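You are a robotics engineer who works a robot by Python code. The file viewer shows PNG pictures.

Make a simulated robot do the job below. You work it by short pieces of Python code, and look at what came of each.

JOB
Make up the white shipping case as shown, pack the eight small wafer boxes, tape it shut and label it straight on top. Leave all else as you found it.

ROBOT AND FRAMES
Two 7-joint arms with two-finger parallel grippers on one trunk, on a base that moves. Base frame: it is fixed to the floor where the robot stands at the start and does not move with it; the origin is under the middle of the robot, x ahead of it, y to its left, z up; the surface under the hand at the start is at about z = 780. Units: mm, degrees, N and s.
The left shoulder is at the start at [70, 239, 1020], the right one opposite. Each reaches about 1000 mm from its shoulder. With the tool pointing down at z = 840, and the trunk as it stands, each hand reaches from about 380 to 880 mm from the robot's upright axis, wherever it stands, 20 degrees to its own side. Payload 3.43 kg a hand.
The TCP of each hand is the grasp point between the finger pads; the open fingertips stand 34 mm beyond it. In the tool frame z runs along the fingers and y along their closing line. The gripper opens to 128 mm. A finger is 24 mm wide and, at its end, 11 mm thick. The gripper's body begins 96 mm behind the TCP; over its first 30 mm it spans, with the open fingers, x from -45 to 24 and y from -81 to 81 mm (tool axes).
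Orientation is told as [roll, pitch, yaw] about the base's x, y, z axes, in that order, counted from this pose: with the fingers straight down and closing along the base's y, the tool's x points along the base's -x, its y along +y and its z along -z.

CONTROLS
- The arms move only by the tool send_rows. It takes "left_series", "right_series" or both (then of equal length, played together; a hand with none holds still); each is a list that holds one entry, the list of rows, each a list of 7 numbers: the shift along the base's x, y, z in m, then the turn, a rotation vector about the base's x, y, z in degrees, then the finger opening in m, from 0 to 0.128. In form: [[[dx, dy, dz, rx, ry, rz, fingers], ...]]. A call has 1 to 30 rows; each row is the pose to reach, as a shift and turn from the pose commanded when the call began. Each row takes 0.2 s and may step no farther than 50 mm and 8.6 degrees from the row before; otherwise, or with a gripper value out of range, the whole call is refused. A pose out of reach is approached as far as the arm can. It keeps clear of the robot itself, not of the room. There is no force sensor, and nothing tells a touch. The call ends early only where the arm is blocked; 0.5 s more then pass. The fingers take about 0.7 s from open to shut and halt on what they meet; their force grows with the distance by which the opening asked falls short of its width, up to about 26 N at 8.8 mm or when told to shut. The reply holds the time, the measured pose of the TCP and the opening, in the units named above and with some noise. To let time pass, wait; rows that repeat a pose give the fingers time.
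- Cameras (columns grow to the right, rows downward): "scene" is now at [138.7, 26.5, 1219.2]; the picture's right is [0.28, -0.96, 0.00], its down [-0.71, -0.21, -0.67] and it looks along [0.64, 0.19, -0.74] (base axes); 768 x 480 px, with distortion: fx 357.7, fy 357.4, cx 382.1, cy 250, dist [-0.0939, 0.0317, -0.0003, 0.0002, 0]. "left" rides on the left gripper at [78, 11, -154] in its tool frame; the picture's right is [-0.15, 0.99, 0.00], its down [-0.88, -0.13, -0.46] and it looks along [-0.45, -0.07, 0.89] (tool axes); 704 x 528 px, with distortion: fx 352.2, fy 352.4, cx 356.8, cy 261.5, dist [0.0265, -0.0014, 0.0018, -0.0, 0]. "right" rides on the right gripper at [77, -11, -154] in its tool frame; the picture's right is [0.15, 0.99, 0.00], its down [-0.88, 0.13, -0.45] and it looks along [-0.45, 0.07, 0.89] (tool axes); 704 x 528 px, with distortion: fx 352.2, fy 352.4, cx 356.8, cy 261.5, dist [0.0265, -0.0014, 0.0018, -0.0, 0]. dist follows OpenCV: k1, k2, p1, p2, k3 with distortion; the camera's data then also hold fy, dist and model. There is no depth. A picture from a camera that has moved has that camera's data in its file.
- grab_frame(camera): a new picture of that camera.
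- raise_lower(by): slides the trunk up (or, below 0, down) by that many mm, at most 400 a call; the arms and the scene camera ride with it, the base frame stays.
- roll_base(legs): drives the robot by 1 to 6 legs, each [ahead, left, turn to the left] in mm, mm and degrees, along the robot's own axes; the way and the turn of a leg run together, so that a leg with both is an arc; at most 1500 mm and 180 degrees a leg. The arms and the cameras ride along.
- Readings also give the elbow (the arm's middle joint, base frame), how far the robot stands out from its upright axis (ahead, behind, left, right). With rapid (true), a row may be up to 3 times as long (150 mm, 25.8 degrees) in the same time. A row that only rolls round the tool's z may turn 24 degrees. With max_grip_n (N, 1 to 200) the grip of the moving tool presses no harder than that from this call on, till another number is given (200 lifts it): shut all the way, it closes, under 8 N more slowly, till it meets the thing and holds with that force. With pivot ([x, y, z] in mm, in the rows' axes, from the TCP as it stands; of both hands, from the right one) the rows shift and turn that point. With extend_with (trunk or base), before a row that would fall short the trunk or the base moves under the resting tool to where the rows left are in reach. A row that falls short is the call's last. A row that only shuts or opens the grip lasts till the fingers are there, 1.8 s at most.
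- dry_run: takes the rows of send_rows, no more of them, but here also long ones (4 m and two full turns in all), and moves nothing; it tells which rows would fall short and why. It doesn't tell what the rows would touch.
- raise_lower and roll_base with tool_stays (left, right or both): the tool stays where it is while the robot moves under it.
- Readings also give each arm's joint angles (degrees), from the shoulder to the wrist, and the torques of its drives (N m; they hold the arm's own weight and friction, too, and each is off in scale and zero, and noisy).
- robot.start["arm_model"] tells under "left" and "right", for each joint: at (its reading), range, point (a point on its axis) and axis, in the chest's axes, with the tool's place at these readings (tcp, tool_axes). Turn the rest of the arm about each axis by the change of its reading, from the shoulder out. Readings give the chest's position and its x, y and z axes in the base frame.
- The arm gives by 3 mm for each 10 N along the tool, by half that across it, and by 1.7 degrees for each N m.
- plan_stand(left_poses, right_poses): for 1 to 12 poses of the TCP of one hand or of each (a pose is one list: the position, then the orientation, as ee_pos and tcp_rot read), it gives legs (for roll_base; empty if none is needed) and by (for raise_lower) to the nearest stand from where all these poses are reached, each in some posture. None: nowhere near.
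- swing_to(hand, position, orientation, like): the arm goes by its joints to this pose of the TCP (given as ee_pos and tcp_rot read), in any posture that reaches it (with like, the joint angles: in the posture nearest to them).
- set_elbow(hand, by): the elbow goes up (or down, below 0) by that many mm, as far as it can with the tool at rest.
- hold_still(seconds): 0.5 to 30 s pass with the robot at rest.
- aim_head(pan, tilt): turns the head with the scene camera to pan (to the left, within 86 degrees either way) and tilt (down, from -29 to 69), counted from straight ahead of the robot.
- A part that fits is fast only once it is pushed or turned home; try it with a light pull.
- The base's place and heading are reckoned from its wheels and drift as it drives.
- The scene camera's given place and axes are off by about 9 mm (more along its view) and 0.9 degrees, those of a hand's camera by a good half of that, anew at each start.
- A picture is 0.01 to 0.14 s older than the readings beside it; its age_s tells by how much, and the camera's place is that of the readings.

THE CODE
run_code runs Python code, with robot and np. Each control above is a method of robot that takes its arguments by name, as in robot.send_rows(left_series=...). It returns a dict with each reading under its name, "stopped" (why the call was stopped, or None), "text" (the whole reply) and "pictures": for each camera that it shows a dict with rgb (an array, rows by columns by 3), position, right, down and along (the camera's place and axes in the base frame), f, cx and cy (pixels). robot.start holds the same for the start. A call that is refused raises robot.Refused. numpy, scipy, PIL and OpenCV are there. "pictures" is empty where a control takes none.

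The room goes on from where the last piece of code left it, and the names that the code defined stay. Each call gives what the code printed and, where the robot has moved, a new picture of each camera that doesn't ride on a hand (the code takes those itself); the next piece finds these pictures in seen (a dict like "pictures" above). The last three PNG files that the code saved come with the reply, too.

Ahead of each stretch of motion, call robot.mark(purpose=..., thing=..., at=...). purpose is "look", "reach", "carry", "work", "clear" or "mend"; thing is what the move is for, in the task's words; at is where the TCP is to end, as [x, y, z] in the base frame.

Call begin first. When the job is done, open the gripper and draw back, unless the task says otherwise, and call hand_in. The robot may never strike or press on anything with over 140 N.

Request:
begin()

```text
The code runs in /workdir/runs/start0.
t: 0.0
left_ee_pos: [494.0, 427.5, 944.4]
left_tcp_rot: [-0.1, 0.0, -0.1]
left_gripper_width: 128.1
left_joint angles: [89.4, 67.5, -62.1, 112.1, 100.6, -115.2, 46.8]
left_joint torques: [16.31, 0.84, 8.76, -0.83, 0.04, 0.0, 0.24]
left_elbow: [261.5, 625.6, 1034.1]
right_ee_pos: [439.8, -47.6, 984.0]
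right_tcp_rot: [0.1, 0.0, 0.1]
right_gripper_width: 127.9
right_joint angles: [96.0, 19.1, -61.9, 117.7, 110.1, -113.3, 104.2]
right_joint torques: [21.94, 0.63, 9.97, -0.96, 0.08, -0.46, 0.68]
right_elbow: [481.3, -353.5, 1077.0]
trunk travel left (down, up): [-500.0, 440.0]
robot x, y, heading: [-2.4, 2.1, 0.1]
stands out: [557.0, 299.0, 707.0, 426.0]
chest position: [3.9, 1.2, 1019.9]
chest axes: [[1.0, 0.0, -0.0037], [0.0, 1.0, -0.0015], [0.0037, 0.0015, 1.0]]
head pan, tilt: [16.4, 47.6]
at 0 s; pictures: scene
```

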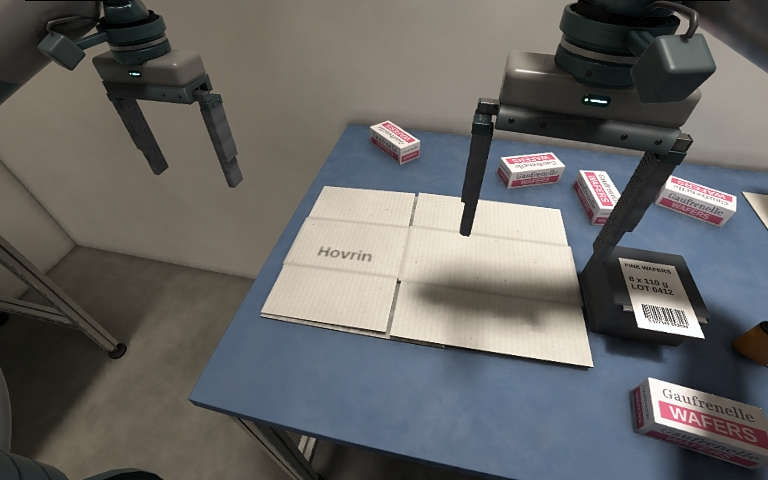

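```python
from PIL import Image
import json
print({k:(v if k!='pictures' else None) for k,v in robot.start.items()})
def save(p,name,scale=1):
    im=Image.fromarray(p['rgb'])
    if scale!=1: im=im.resize((int(im.width*scale),int(im.height*scale)),Image.LANCZOS)
    im.save(name)
for c in ['left','right']:
    r=robot.grab_frame(camera=c)
    p=r['pictures'][c]
    print(c,{k:v for k,v in p.items() if k!='rgb'})
    save(p,c+'.png',1.5)
```

```text
{'stopped': None, 'text': 't: 0.0\nleft_ee_pos: [494.0, 427.5, 944.4]\nleft_tcp_rot: [-0.1, 0.0, -0.1]\nleft_gripper_width: 128.1\nleft_joint angles: [89.4, 67.5, -62.1, 112.1, 100.6, -115.2, 46.8]\nleft_joint torques: [16.31, 0.84, 8.76, -0.83, 0.04, 0.0, 0.24]\nleft_elbow: [261.5, 625.6, 1034.1]\nright_ee_pos: [439.8, -47.6, 984.0]\nright_tcp_rot: [0.1, 0.0, 0.1]\nright_gripper_width: 127.9\nright_joint angles: [96.0, 19.1, -61.9, 117.7, 110.1, -113.3, 104.2]\nright_joint torques: [21.94, 0.63, 9.97, -0.96, 0.08, -0.46, 0.68]\nright_elbow: [481.3, -353.5, 1077.0]\ntrunk travel left (down, up): [-500.0, 440.0]\nrobot x, y, heading: [-2.4, 2.1, 0.1]\nstands out: [557.0, 299.0, 707.0, 426.0]\nchest position: [3.9, 1.2, 1019.9]\nchest axes: [[1.0, 0.0, -0.0037], [0.0, 1.0, -0.0015], [0.0037, 0.0015, 1.0]]\nhead pan, tilt: [16.4, 47.6]', 't': 0.0, 'left_ee_pos': [494.0, 427.5, 944.4], 'left_tcp_rot': [-0.1, 0.0, -0.1], 'left_gripper_width': 128.1, 'left_joint angles': [89.4, 67.5, -62.1, 112.1, 100.6, -115.2, 46.8], 'left_joint torques': [16.31, 0.84, 8.76, -0.83, 0.04, 0.0, 0.24], 'left_elbow': [261.5, 625.6, 1034.1], 'right_ee_pos': [439.8, -47.6, 984.0], 'right_tcp_rot': [0.1, 0.0, 0.1], 'right_gripper_width': 127.9, 'right_joint angles': [96.0, 19.1, -61.9, 117.7, 110.1, -113.3, 104.2], 'right_joint torques': [21.94, 0.63,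 9.97, -0.96, 0.08, -0.46, 0.68], 'right_elbow': [481.3, -353.5, 1077.0], 'trunk travel left (down, up)': [-500.0, 440.0], 'robot x, y, heading': [-2.4, 2.1, 0.1], 'stands out': [557.0, 299.0, 707.0, 426.0], 'chest position': [3.9, 1.2, 1019.9], 'chest axes': [[1.0, 0.0, -0.0037], [0.0, 1.0, -0.0015], [0.0037, 0.0015, 1.0]], 'head pan, tilt': [16.4, 47.6], 'pictures': None, 'arm_model': {'left': {'at': [89.41, 67.52, -62.09, 112.06, 100.62, -115.22, 46.84], 'range': [[-66.0, 170.0], [-23.0, 147.0], [-147.0, 147.0], [2.0, 144.0], [-164.0, 164.0], [-115.0, 115.0], [-172.0, 172.0]], 'point': [[66.2, 161.8, 0.8], [66.2, 238.0, 1.0], [115.3, 356.7, 0.8], [256.7, 622.8, 15.5], [344.7, 575.4, 67.3], [485.7, 424.2, 165.5], [486.1, 424.3, 110.5]], 'axis': [[0.0, -1.0, -0.0015], [0.0066, -0.0015, 1.0], [-0.3823, -0.924, 0.0012], [0.4266, -0.1776, -0.8868], [-0.6161, 0.6608, -0.4287], [-0.7294, -0.684, -0.0061], [-0.0064, -0.002, 1.0]], 'slides': [False, False, False, False, False, False, False], 'tcp': [487.2, 424.6, -70.5], 'tool_axes': [[-1.0, 0.0001, -0.0064], [0.0, 1.0, 0.002], [0.0064, 0.002, -1.0]]}, 'right': {'at': [95.97, 19.08, -61.93, 117.71, 110.11, -113.28, 104.2], 'range': [[-66.0, 170.0], [-23.0, 147.0], [-147.0, 147.0], [2.0, 144.0], [-164.0, 164.0], [-115.0, 115.0], [-172.0, 172.0]], 'point': [[66.2, -164.8, 0.4], [66.2, -240.9, 0.3], [187.0, -283.0, 13.3], [476.4, -353.8, 60.0], [482.6, -254.8, 113.1], [430.4, -51.2, 203.7], [430.8, -51.1, 148.7]], 'axis': [[0.0, -1.0, -0.0015], [0.1078, 0.0014, -0.9942], [0.9396, -0.327, 0.1014], [-0.248, -0.446, 0.86], [-0.228, 0.8897, 0.3956], [0.9694, 0.2453, 0.0069], [0.0066, 0.0021, -1.0]], 'slides': [False, False, False, False, False, False, False], 'tcp': [432.0, -50.7, -32.3], 'tool_axes': [[-1.0, 0.0, -0.0066], [0.0, 1.0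, 0.0021], [0.0066, 0.0021, -1.0]]}}}
left {'position': array([ 417.2,  438.4, 1097.7]), 'right': array([ 1.473e-01,  9.891e-01, -8.000e-04]), 'down': array([ 0.8815, -0.1309,  0.4536]), 'along': array([ 0.4486, -0.0675, -0.8912]), 'f': 352.2, 'cx': 356.8, 'cy': 261.5, 'fy': 352.4, 'dist': array([ 0.0265, -0.0014,  0.0018, -0.    ,  0.    ]), 'model': 'radial', 'age_s': 0.049}
right {'position': array([ 362.4,  -60. , 1137.9]), 'right': array([-1.464e-01,  9.892e-01, -2.000e-04]), 'down': array([0.8809, 0.1305, 0.455 ]), 'along': array([ 0.4501,  0.0665, -0.8906]), 'f': 352.2, 'cx': 356.8, 'cy': 261.5, 'fy': 352.4, 'dist': array([ 0.0265, -0.0014,  0.0018, -0.    ,  0.    ]), 'model': 'radial', 'age_s': 0.052}
at 0 s; pictures: left.png, right.png
```

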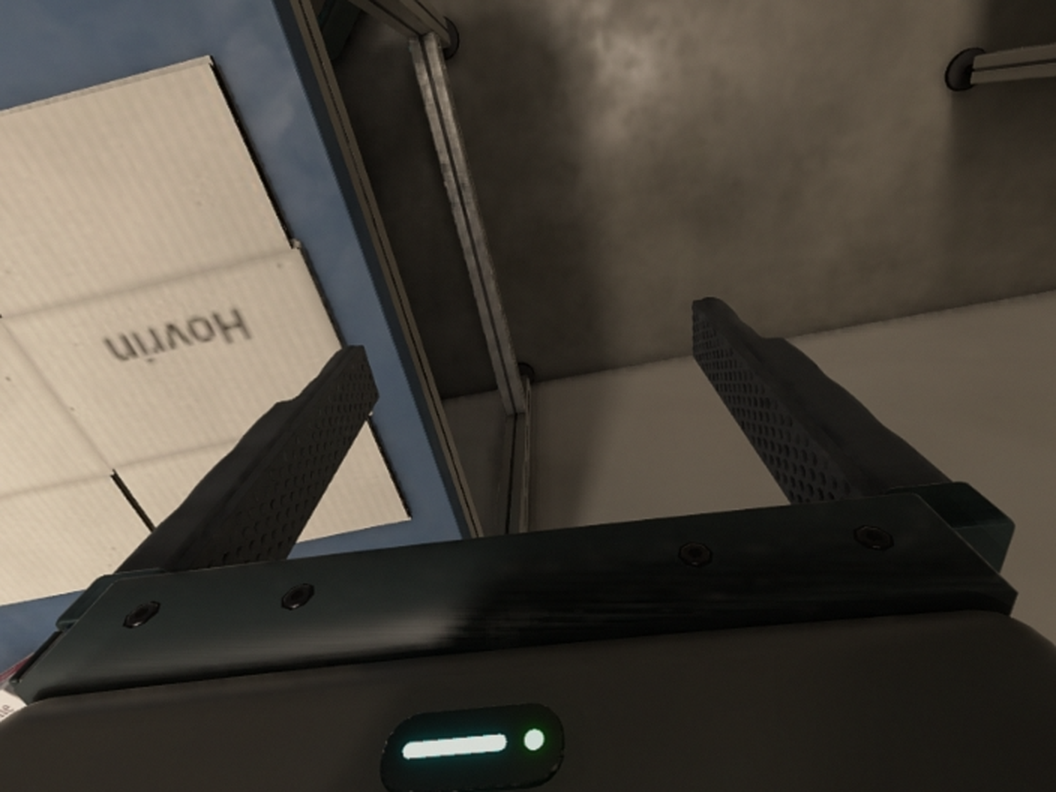

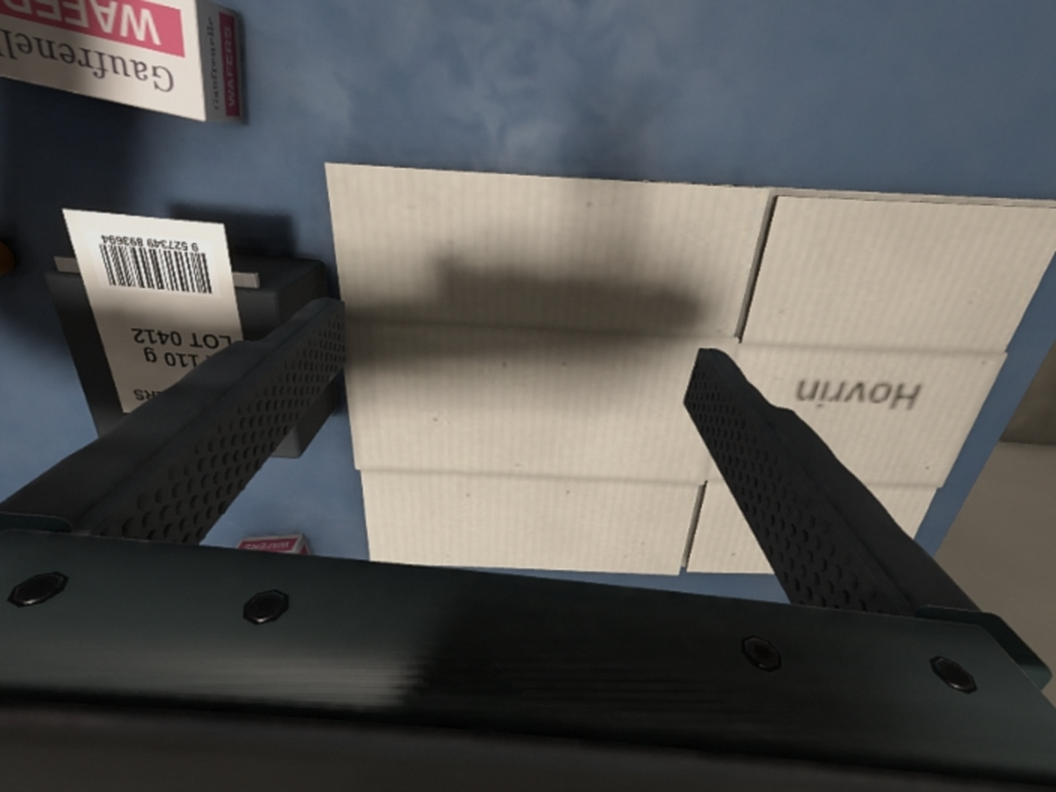

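```python
save(robot.start['pictures']['scene'],'s0.png',2)
P0=robot.start['pictures']['scene']
robot.mark(purpose='look',thing='table and instruction sheet',at=[440,-48,984])
r=robot.aim_head(pan=-35,tilt=42)
print(r['text'])
P1=r['pictures']['scene']
print({k:v for k,v in P1.items() if k!='rgb'})
save(P1,'s1.png',2)
```

```text
t: 1.6
left_ee_pos: [494.3, 427.2, 944.1]
left_tcp_rot: [-0.1, 0.0, -0.1]
left_gripper_width: 128.1
left_joint angles: [89.4, 67.5, -62.1, 112.0, 100.6, -115.2, 46.8]
left_joint torques: [16.18, 0.71, 8.71, -0.92, 0.05, -0.03, 0.23]
left_elbow: [261.5, 625.6, 1034.1]
right_ee_pos: [440.2, -47.9, 984.2]
right_tcp_rot: [0.0, 0.1, 0.1]
right_gripper_width: 127.9
right_joint angles: [96.0, 19.1, -61.9, 117.6, 110.2, -113.4, 104.1]
right_joint torques: [22.07, 0.35, 10.47, -0.35, 0.1, -0.47, 0.7]
right_elbow: [481.3, -353.5, 1077.0]
trunk travel left (down, up): [-500.0, 440.0]
robot x, y, heading: [-2.4, 2.1, 0.1]
stands out: [557.0, 299.0, 707.0, 426.0]
chest position: [3.9, 1.2, 1019.9]
chest axes: [[1.0, 0.0, -0.0037], [0.0, 1.0, -0.0014], [0.0037, 0.0014, 1.0]]
head pan, tilt: [-34.9, 42.0]
Traceback (most recent call last):
  File "code2", line 6, in <module>
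    P1=r['pictures']['scene']
       ~~~~~~~~~~~~~^^^^^^^^^
KeyError: 'scene'
at 2 s; pictures: scene, s0.png
```

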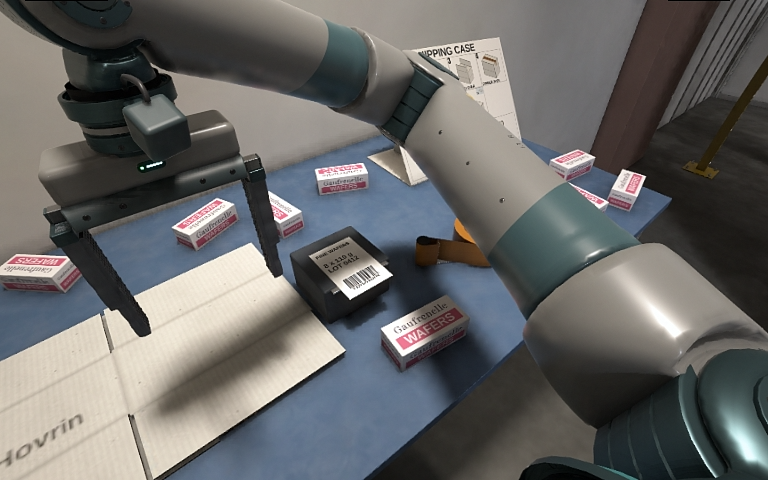

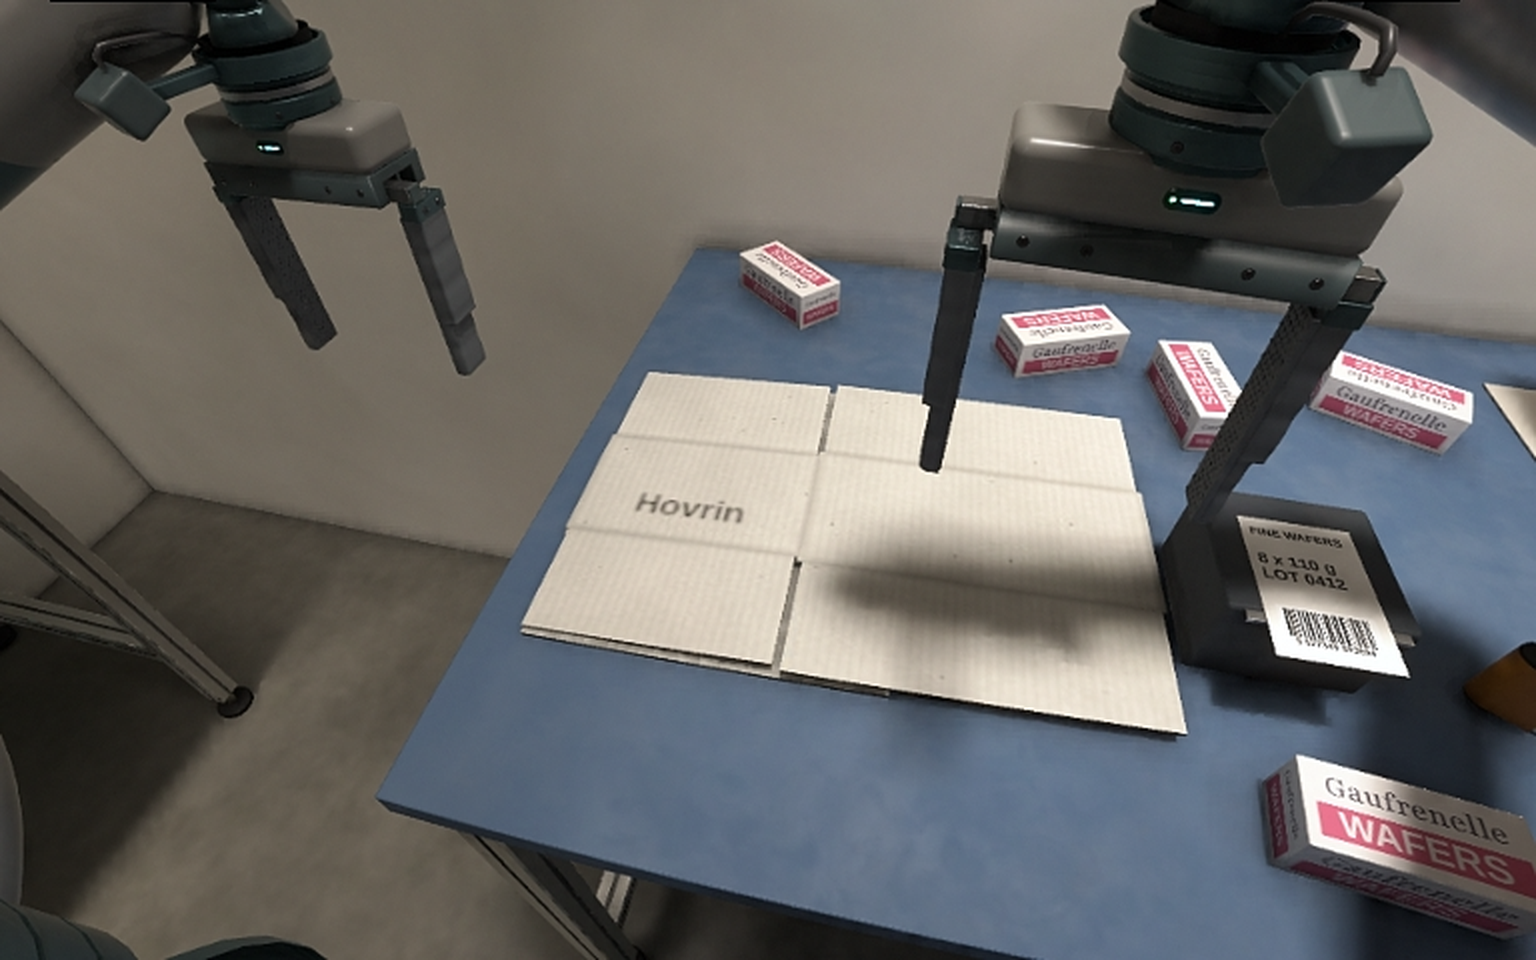

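```python
import cv2
from scipy.spatial.transform import Rotation as Rot
def grab(c='scene'):
    return robot.grab_frame(camera=c)['pictures'][c]
def Kd(p):
    return np.array([[p['f'],0,p['cx']],[0,p.get('fy',p['f']),p['cy']],[0,0,1.]]), np.array(p['dist'],float)
def ray(p,u,v):
    K,d=Kd(p)
    x,y=cv2.undistortPointsIter(np.array([[[u,v]]],float),K,d,None,None,(3,100,1e-9))[0,0]
    w=x*np.array(p['right'])+y*np.array(p['down'])+np.array(p['along'])
    return np.array(p['position'],float),w/np.linalg.norm(w)
def onz(p,u,v,z):
    o,w=ray(p,u,v); return o+w*(z-o[2])/w[2]
def proj(p,X):
    X=np.atleast_2d(np.array(X,float))-p['position']
    C=np.c_[X@p['right'],X@p['down'],X@p['along']]
    K,d=Kd(p)
    return cv2.projectPoints(C,np.zeros(3),np.zeros(3),K,d)[0][:,0]
def tri(obs):
    A=np.zeros((3,3));b=np.zeros(3)
    rs=[ray(*o) for o in obs]
    for o,w in rs:
        M=np.eye(3)-np.outer(w,w);A+=M;b+=M@o
    X=np.linalg.solve(A,b)
    return X,[float(np.linalg.norm(np.cross(X-o,w))) for o,w in rs]
def crop(p,box,name,scale=4,gain=1.0):
    a=np.clip(p['rgb'].astype(float)*gain,0,255).astype(np.uint8)
    im=Image.fromarray(a).crop(box); im=im.resize((int(im.width*scale),int(im.height*scale)),Image.BICUBIC); im.save(name)
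P1=seen['scene']
print({k:v for k,v in P1.items() if k!='rgb'})
robot.mark(purpose='look',thing='instruction sheet',at=[440,-48,984])
r=robot.set_elbow(hand='right',by=-150)
print(r['text'])
P2=grab()
save(P2,'s2.png',2)
```

```text
{'position': array([ 130.9,  -51.5, 1228.3]), 'right': array([-0.5728, -0.8197,  0.0033]), 'down': array([-0.5512,  0.3822, -0.7416]), 'along': array([ 0.6067, -0.4266, -0.6708]), 'f': 357.7, 'cx': 382.1, 'cy': 250.0, 'fy': 357.4, 'dist': array([-0.0939,  0.0317, -0.0003,  0.0002,  0.    ]), 'model': 'radial', 'age_s': 0.045}
t: 2.2
left_ee_pos: [494.6, 427.2, 943.5]
left_tcp_rot: [-0.1, 0.0, -0.1]
left_gripper_width: 128.1
left_joint angles: [89.6, 67.4, -62.0, 111.8, 100.8, -115.5, 46.9]
left_joint torques: [16.57, -0.04, 9.05, -0.97, 0.14, -0.09, 0.26]
left_elbow: [262.9, 627.0, 1030.9]
right_ee_pos: [439.0, -47.6, 984.7]
right_tcp_rot: [0.0, 0.1, 0.1]
right_gripper_width: 127.9
right_joint angles: [95.1, 18.5, -60.5, 117.4, 110.0, -114.8, 104.6]
right_joint torques: [21.41, 0.0, 10.01, -0.31, 0.15, -0.45, 0.7]
right_elbow: [481.4, -346.8, 1071.7]
right hand out of reach, approached as far as the arm can: row 1
trunk travel left (down, up): [-500.0, 440.0]
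robot x, y, heading: [-2.4, 2.1, 0.1]
stands out: [559.0, 299.0, 707.0, 422.0]
chest position: [3.2, 1.6, 1017.2]
chest axes: [[1.0, 0.0, -0.004], [0.0, 1.0, -0.0015], [0.004, 0.0015, 1.0]]
head pan, tilt: [-35.0, 42.0]
at 2 s; pictures: scene, s2.png
```

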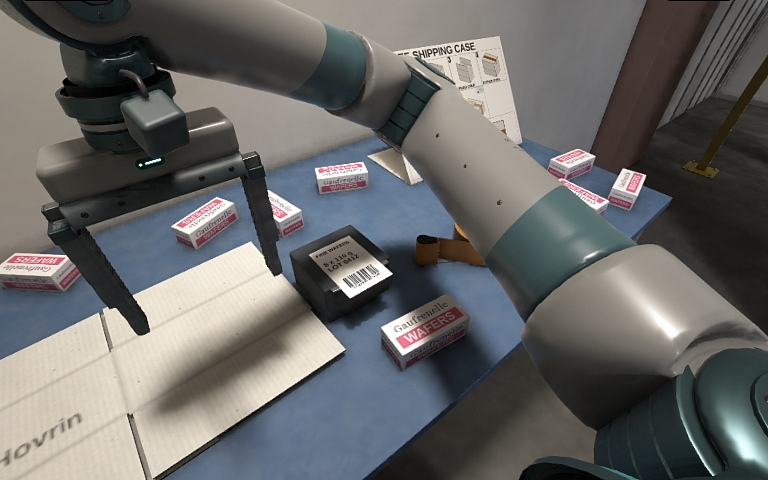

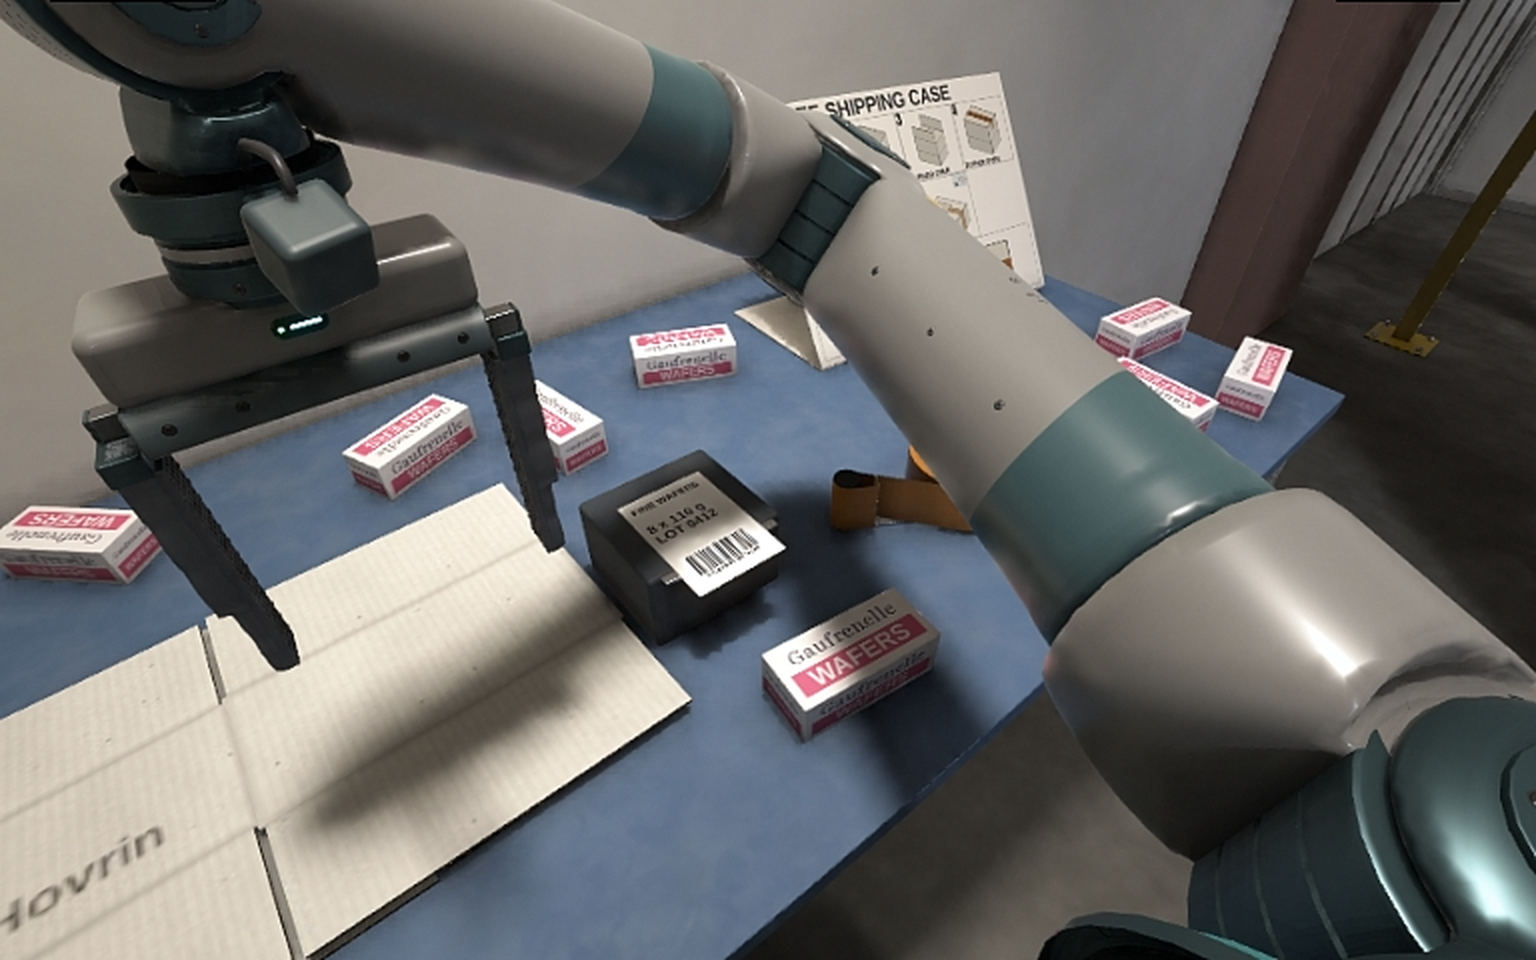

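```python
np.set_printoptions(precision=1,suppress=True)
for n,(u,v) in dict(tbl_nl=(378,797),tbl_fl=(697,248),tbl_n2=(1010,958),tbl_f2=(1500,340),c_nl=(521,628),c_fl=(648,372),c_fr=(1120,418),c_nr=(1187,734),
    cr_nl=(566,528),cr_fl=(612,434),cr_fr=(1141,492),cr_nr=(1166,611),m_n=(800,560),m_f=(820,454),m_nn=(778,668),m_ff=(833,386),under=(888,697)).items():
    print(n,onz(P0,u/2,v/2,783))
print()
for n,(u,v) in dict(tbl_nr=(1343,397),tbl_fr=(1060,277),tbl_n=(730,958),sh_l=(828,368),sh_lb=(736,311),sh_r=(1045,290),c_nr=(691,700),c_fr=(502,484),tape=(850,528),disp=(660,643),big=(806,740)).items():
    print(n,onz(P2,u/2,v/2,783))
print(ray(P2,500,36))
print(robot.dry_run.__doc__)
```

```text
tbl_nl [213.7 296.  783. ]
tbl_fl [895.2 334.5 783. ]
tbl_n2 [236.8 -81.9 783. ]
tbl_f2 [ 984.1 -589.3  783. ]
c_nl [349.6 269.7 783. ]
c_fl [648.8 295.6 783. ]
c_fr [ 711.8 -154.6  783. ]
c_nr [ 397.1 -185.9  783. ]
cr_nl [443.7 281.1 783. ]
cr_fl [555.8 291.9 783. ]
cr_fr [ 616.6 -167.8  783. ]
cr_nr [ 494.8 -179.1  783. ]
m_n [465.7  93.8 783. ]
m_f [583.2 106.  783. ]
m_nn [371.9  85.  783. ]
m_ff [678.5 115.6 783. ]
under [371.3   9.  783. ]

tbl_nr [ 291.5 -995.7  783. ]
tbl_fr [ 683.8 -968.5  783. ]
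tbl_n [ 233.2 -101.6  783. ]
sh_l [ 677.  -525.6  783. ]
sh_lb [ 856.3 -515.   783. ]
sh_r [ 668.2 -913.4  783. ]
c_nr [ 387.5 -169.3  783. ]
c_fr [ 692.9 -140.1  783. ]
tape [ 457.7 -374.4  783. ]
disp [ 443.7 -175.4  783. ]
big [ 316.1 -217.2  783. ]
(array([ 131.1,  -51.4, 1225.8]), array([ 0.6, -0.8, -0.2]))
None
at 2 s; pictures: none, as the robot has not moved
```

```python
R0=Rot.from_matrix(np.diag([-1.,1,-1]))
def RPY(r,p,y): return Rot.from_euler('xyz',[r,p,y],degrees=True)*R0
def toRPY(R): return (R*R0.inv()).as_euler('xyz',degrees=True)
def frame(z,y=None,x=None):
    z=np.array(z,float);z/=np.linalg.norm(z)
    if y is not None:
        y=np.array(y,float);y-=z*(y@z);y/=np.linalg.norm(y);x=np.cross(y,z)
    else:
        x=np.array(x,float);x-=z*(x@z);x/=np.linalg.norm(x);y=np.cross(z,x)
    return Rot.from_matrix(np.c_[x,y,z])
last=r
CMD={}
def sync(r,hands=('left','right')):
    for h in hands:
        g=CMD[h][2] if h in CMD else 128.
        CMD[h]=[np.array(r[h+'_ee_pos'],float),RPY(*r[h+'_tcp_rot']),g]
sync(r)
def interp(a,wps,step=40,rstep=7.5):
    """a: start [p,R,g]; wps: list of (p,R,g[,n]) with None = keep"""
    out=[];cur=list(a)
    for w in wps:
        p=cur[0] if w[0] is None else np.array(w[0],float)
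        R=cur[1] if w[1] is None else w[1]
        g=cur[2] if w[2] is None else w[2]
        rv=(R*cur[1].inv()).as_rotvec()
        n=max(1,int(np.ceil(np.linalg.norm(p-cur[0])/step-1e-6)),int(np.ceil(np.degrees(np.linalg.norm(rv))/rstep-1e-6)))
        if len(w)>3 and w[3]: n=max(n,w[3])
        for i in range(1,n+1):
            s=i/n
            out.append([cur[0]+(p-cur[0])*s,Rot.from_rotvec(rv*s)*cur[1],cur[2]+(g-cur[2])*s])
        cur=[p,R,g]
    return out
def rows_of(base,poses):
    return [[float(x) for x in list((p-base[0])/1000)+list((R*base[1].inv()).as_rotvec(degrees=True))+[min(0.128,max(0,g/1000))]] for p,R,g in poses]
def brief(r):
    s=f"t={r['t']} stopped={r['stopped']}\n"
    for h in ('left','right'):
        s+=f" {h}: {r[h+'_ee_pos']} {r[h+'_tcp_rot']} g={r[h+'_gripper_width']} q={r[h+'_joint angles']} el={r[h+'_elbow']}\n   tau={r[h+'_joint torques']}  err={np.round(np.array(r[h+'_ee_pos'])-CMD[h][0],1)}\n"
    extra=[l for l in r['text'].split('\n') if not any(l.startswith(k) for k in ('t:','left_','right_','trunk travel','robot x','stands out','chest','head pan'))]
    print(s+' '+' | '.join(extra),'chest',r['chest position'])
def play(L=None,R=None,quiet=False,**kw):
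    global last
    P={'left':L,'right':R}
    P={h:list(v) for h,v in P.items() if v}
    n=max(len(v) for v in P.values())
    for h in P: P[h]+= [P[h][-1]]*(n-len(P[h]))
    k=int(np.ceil(n/30)); sz=int(np.ceil(n/k))
    for i in range(0,n,sz):
        args={h+'_series':[rows_of(CMD[h],P[h][i:i+sz])] for h in P}
        r=robot.send_rows(**args,**kw); last=r
        bad=r['stopped'] or 'out of reach' in r['text'] or 'blocked' in r['text']
        for h in P: CMD[h]=list(P[h][min(n,i+sz)-1])
        if bad:
            print('!!! PROBLEM in chunk',i); brief(r); sync(r,P.keys()); return False
    if not quiet: brief(r)
    return True
def go(L=None,R=None,step=40,rstep=7.5,**kw):
    return play(interp(CMD['left'],L,step,rstep) if L else None,interp(CMD['right'],R,step,rstep) if R else None,**kw)
def dry(L=None,R=None,full=False):
    args={}
    for h,w in (('left',L),('right',R)):
        if w:
            cur=CMD[h];ps=[]
            for x in w:
                cur=[cur[0] if x[0] is None else np.array(x[0],float),cur[1] if x[1] is None else x[1],cur[2] if x[2] is None else x[2]];ps.append(cur)
            args[h+'_series']=[rows_of(CMD[h],ps)]
    r=robot.dry_run(**args)
    print(r['text'])
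    return r
_=dry(R=[((560,-689,990),RPY(0,-60,0),128)])
print({k:v for k,v in _.items() if k!='text'})
```

```text
every row is in reach
{'stopped': None, 'every row is in reach': '', 'pictures': {}}
at 2 s; pictures: scene
```

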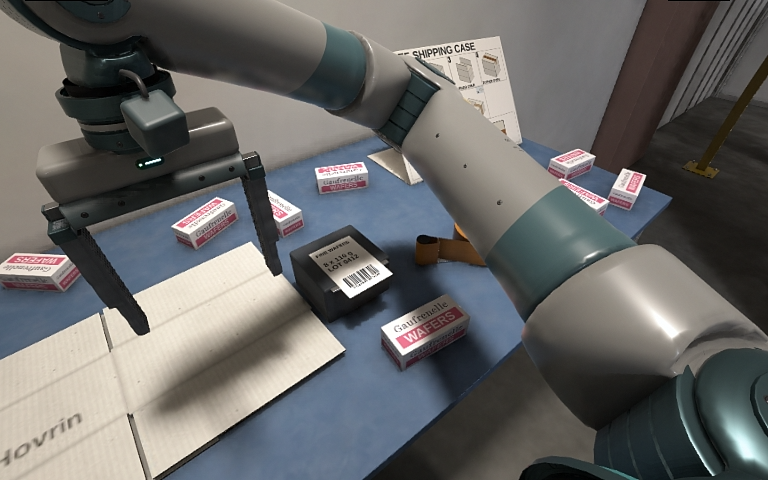

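```python
PR0=grab('right'); PL0=grab('left')
robot.mark(purpose='look',thing='instruction sheet and tape gun',at=[560,-700,990])
go(R=[((490,-430,990),RPY(0,-12,0),128)])
PR1=grab('right'); save(PR1,'r1.png',1.5)
go(R=[((560,-700,990),RPY(0,-60,0),128)])
PR2=grab('right')
Image.fromarray(PR2['rgb'][::-1,::-1]).resize((1408,1056),Image.LANCZOS).save('r2.png')
P3=grab(); save(P3,'s3.png',2)
```

```text
t=5.7 stopped=None
 left: [494.8, 426.3, 943.9] [0.0, 0.0, -0.1] g=128.1 q=[89.5, 67.4, -62.1, 111.7, 100.7, -115.3, 46.7] el=[260.4, 622.2, 1031.5]
   tau=[16.08, 0.57, 8.9, -0.93, 0.04, -0.01, 0.2]  err=[ 0.2 -0.9  0.4]
 right: [489.2, -430.8, 990.2] [0.0, -12.1, -0.2] g=127.9 q=[106.9, 72.9, -75.2, 117.3, 100.3, -106.4, 45.9] el=[215.3, -642.6, 1075.0]
   tau=[13.64, -4.94, 10.6, -0.72, -0.07, -0.36, 0.72]  err=[-0.8 -0.8  0.2]
 right joints allow a turn about the tool's z of: [120.0, -220.0] chest [2.7, -0.1, 1018.8]
t=7.7 stopped=None
 left: [493.5, 425.9, 944.6] [0.0, 0.0, -0.1] g=128.1 q=[89.4, 67.4, -62.1, 111.6, 100.6, -115.3, 46.6] el=[260.4, 622.2, 1031.5]
   tau=[16.01, -0.18, 8.65, -0.69, 0.04, -0.04, 0.24]  err=[-1.1 -1.3  1.1]
 right: [557.7, -699.6, 989.9] [-0.1, -59.8, -0.3] g=127.9 q=[98.5, 100.0, -82.4, 100.2, 90.7, -45.9, 0.7] el=[26.2, -666.3, 1016.9]
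   tau=[4.72, -2.95, 12.05, 1.99, -0.05, 0.49, 0.78]  err=[-2.3  0.4 -0.1]
 right joints allow a turn about the tool's z of: [170.0, -170.0] chest [2.2, -0.8, 1018.5]
at 8 s; pictures: scene, r1.png, r2.png, s3.png
```

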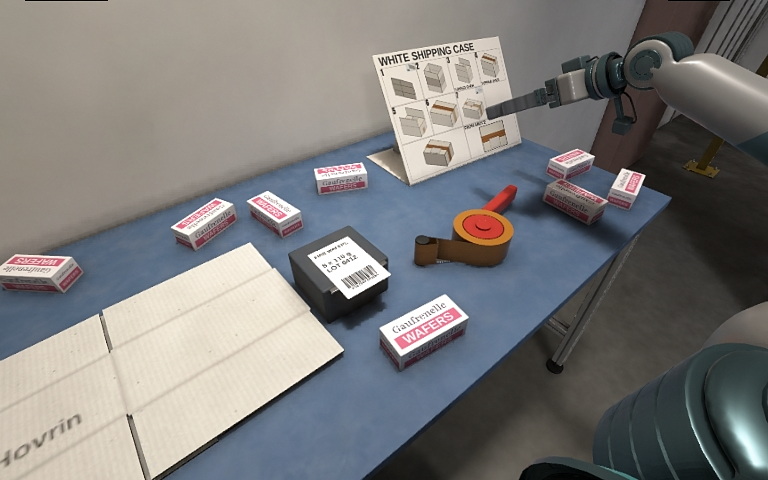

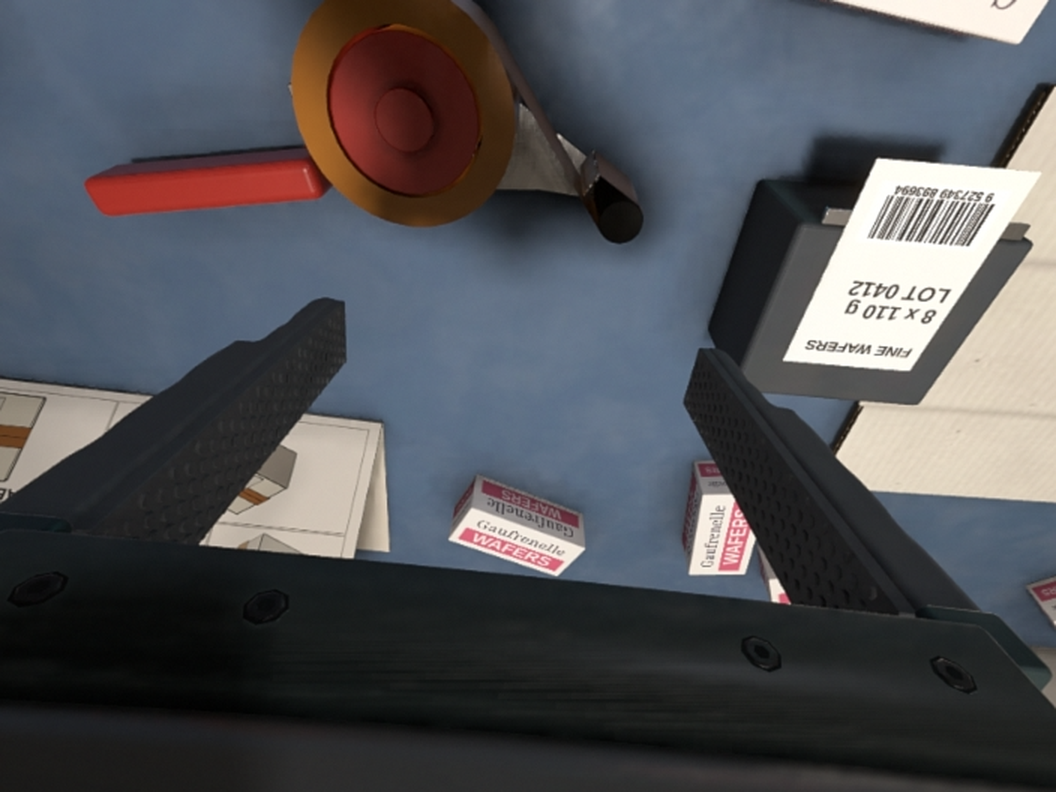

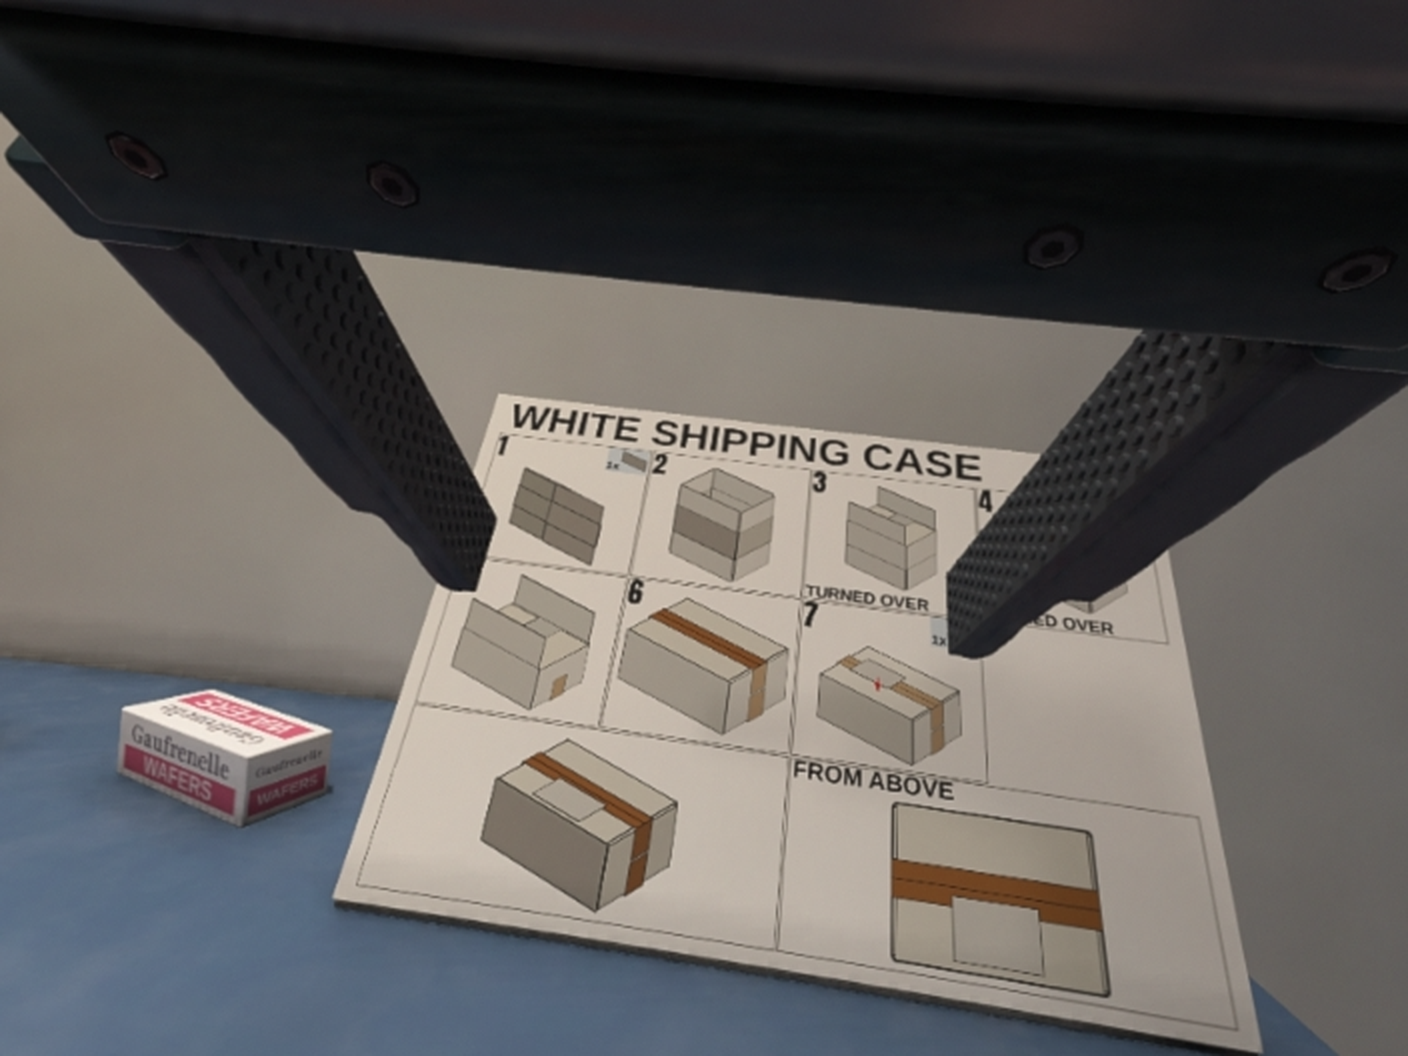

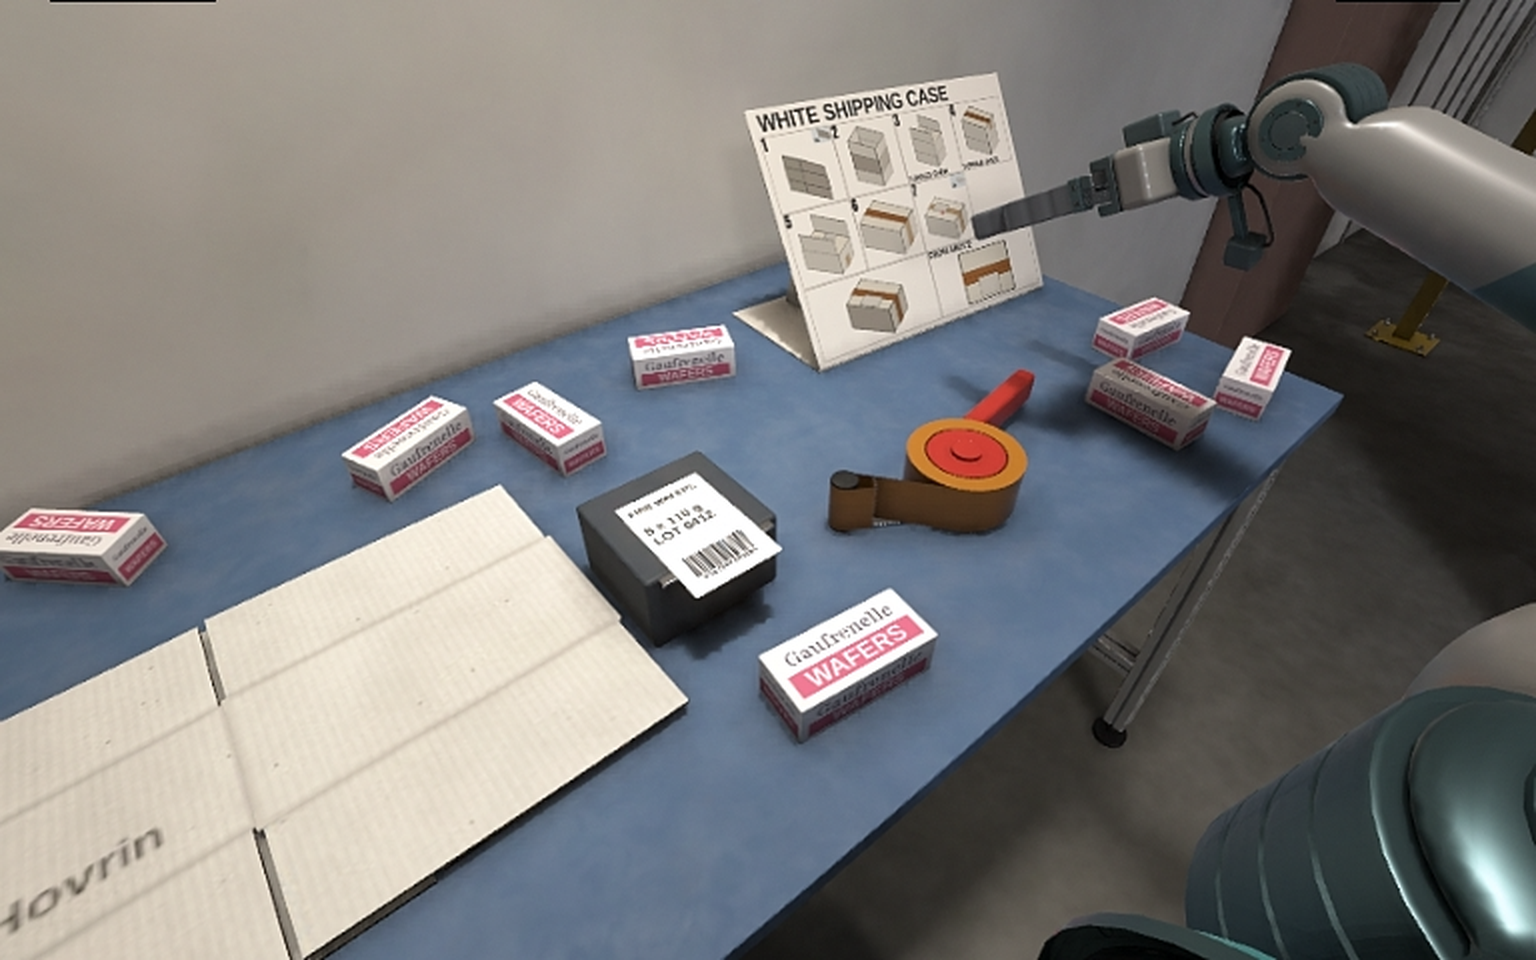

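```python
def grabavg(c,n=6):
    ps=[grab(c) for i in range(n)]
    p=dict(ps[0]); p['rgb']=np.mean([q['rgb'].astype(float) for q in ps],0).round().astype(np.uint8)
    for k in ('position','right','down','along'): p[k]=np.mean([q[k] for q in ps],0)
    return p
PR2=grabavg('right'); P3=grabavg('scene')
a=PR2['rgb'][::-1,::-1].copy()
src=np.float32([[498,394],[1135,462],[1263,1055],[333,900]])/2
dst=np.float32([[0,0],[1600,0],[1600,1240],[0,1240]])
H=cv2.getPerspectiveTransform(src,dst)
w=cv2.warpPerspective(a,H,(1600,1240),flags=cv2.INTER_CUBIC)
Image.fromarray(np.clip(w*1.4,0,255).astype(np.uint8)).save('sheet.png')
crop(P3,(365,30,530,190),'sheet2.png',8)
crop(PR1,(40,0,480,200),'gun.png',3.5,1.5)
```

```text
at 8 s; pictures: sheet.png, sheet2.png, gun.png
```

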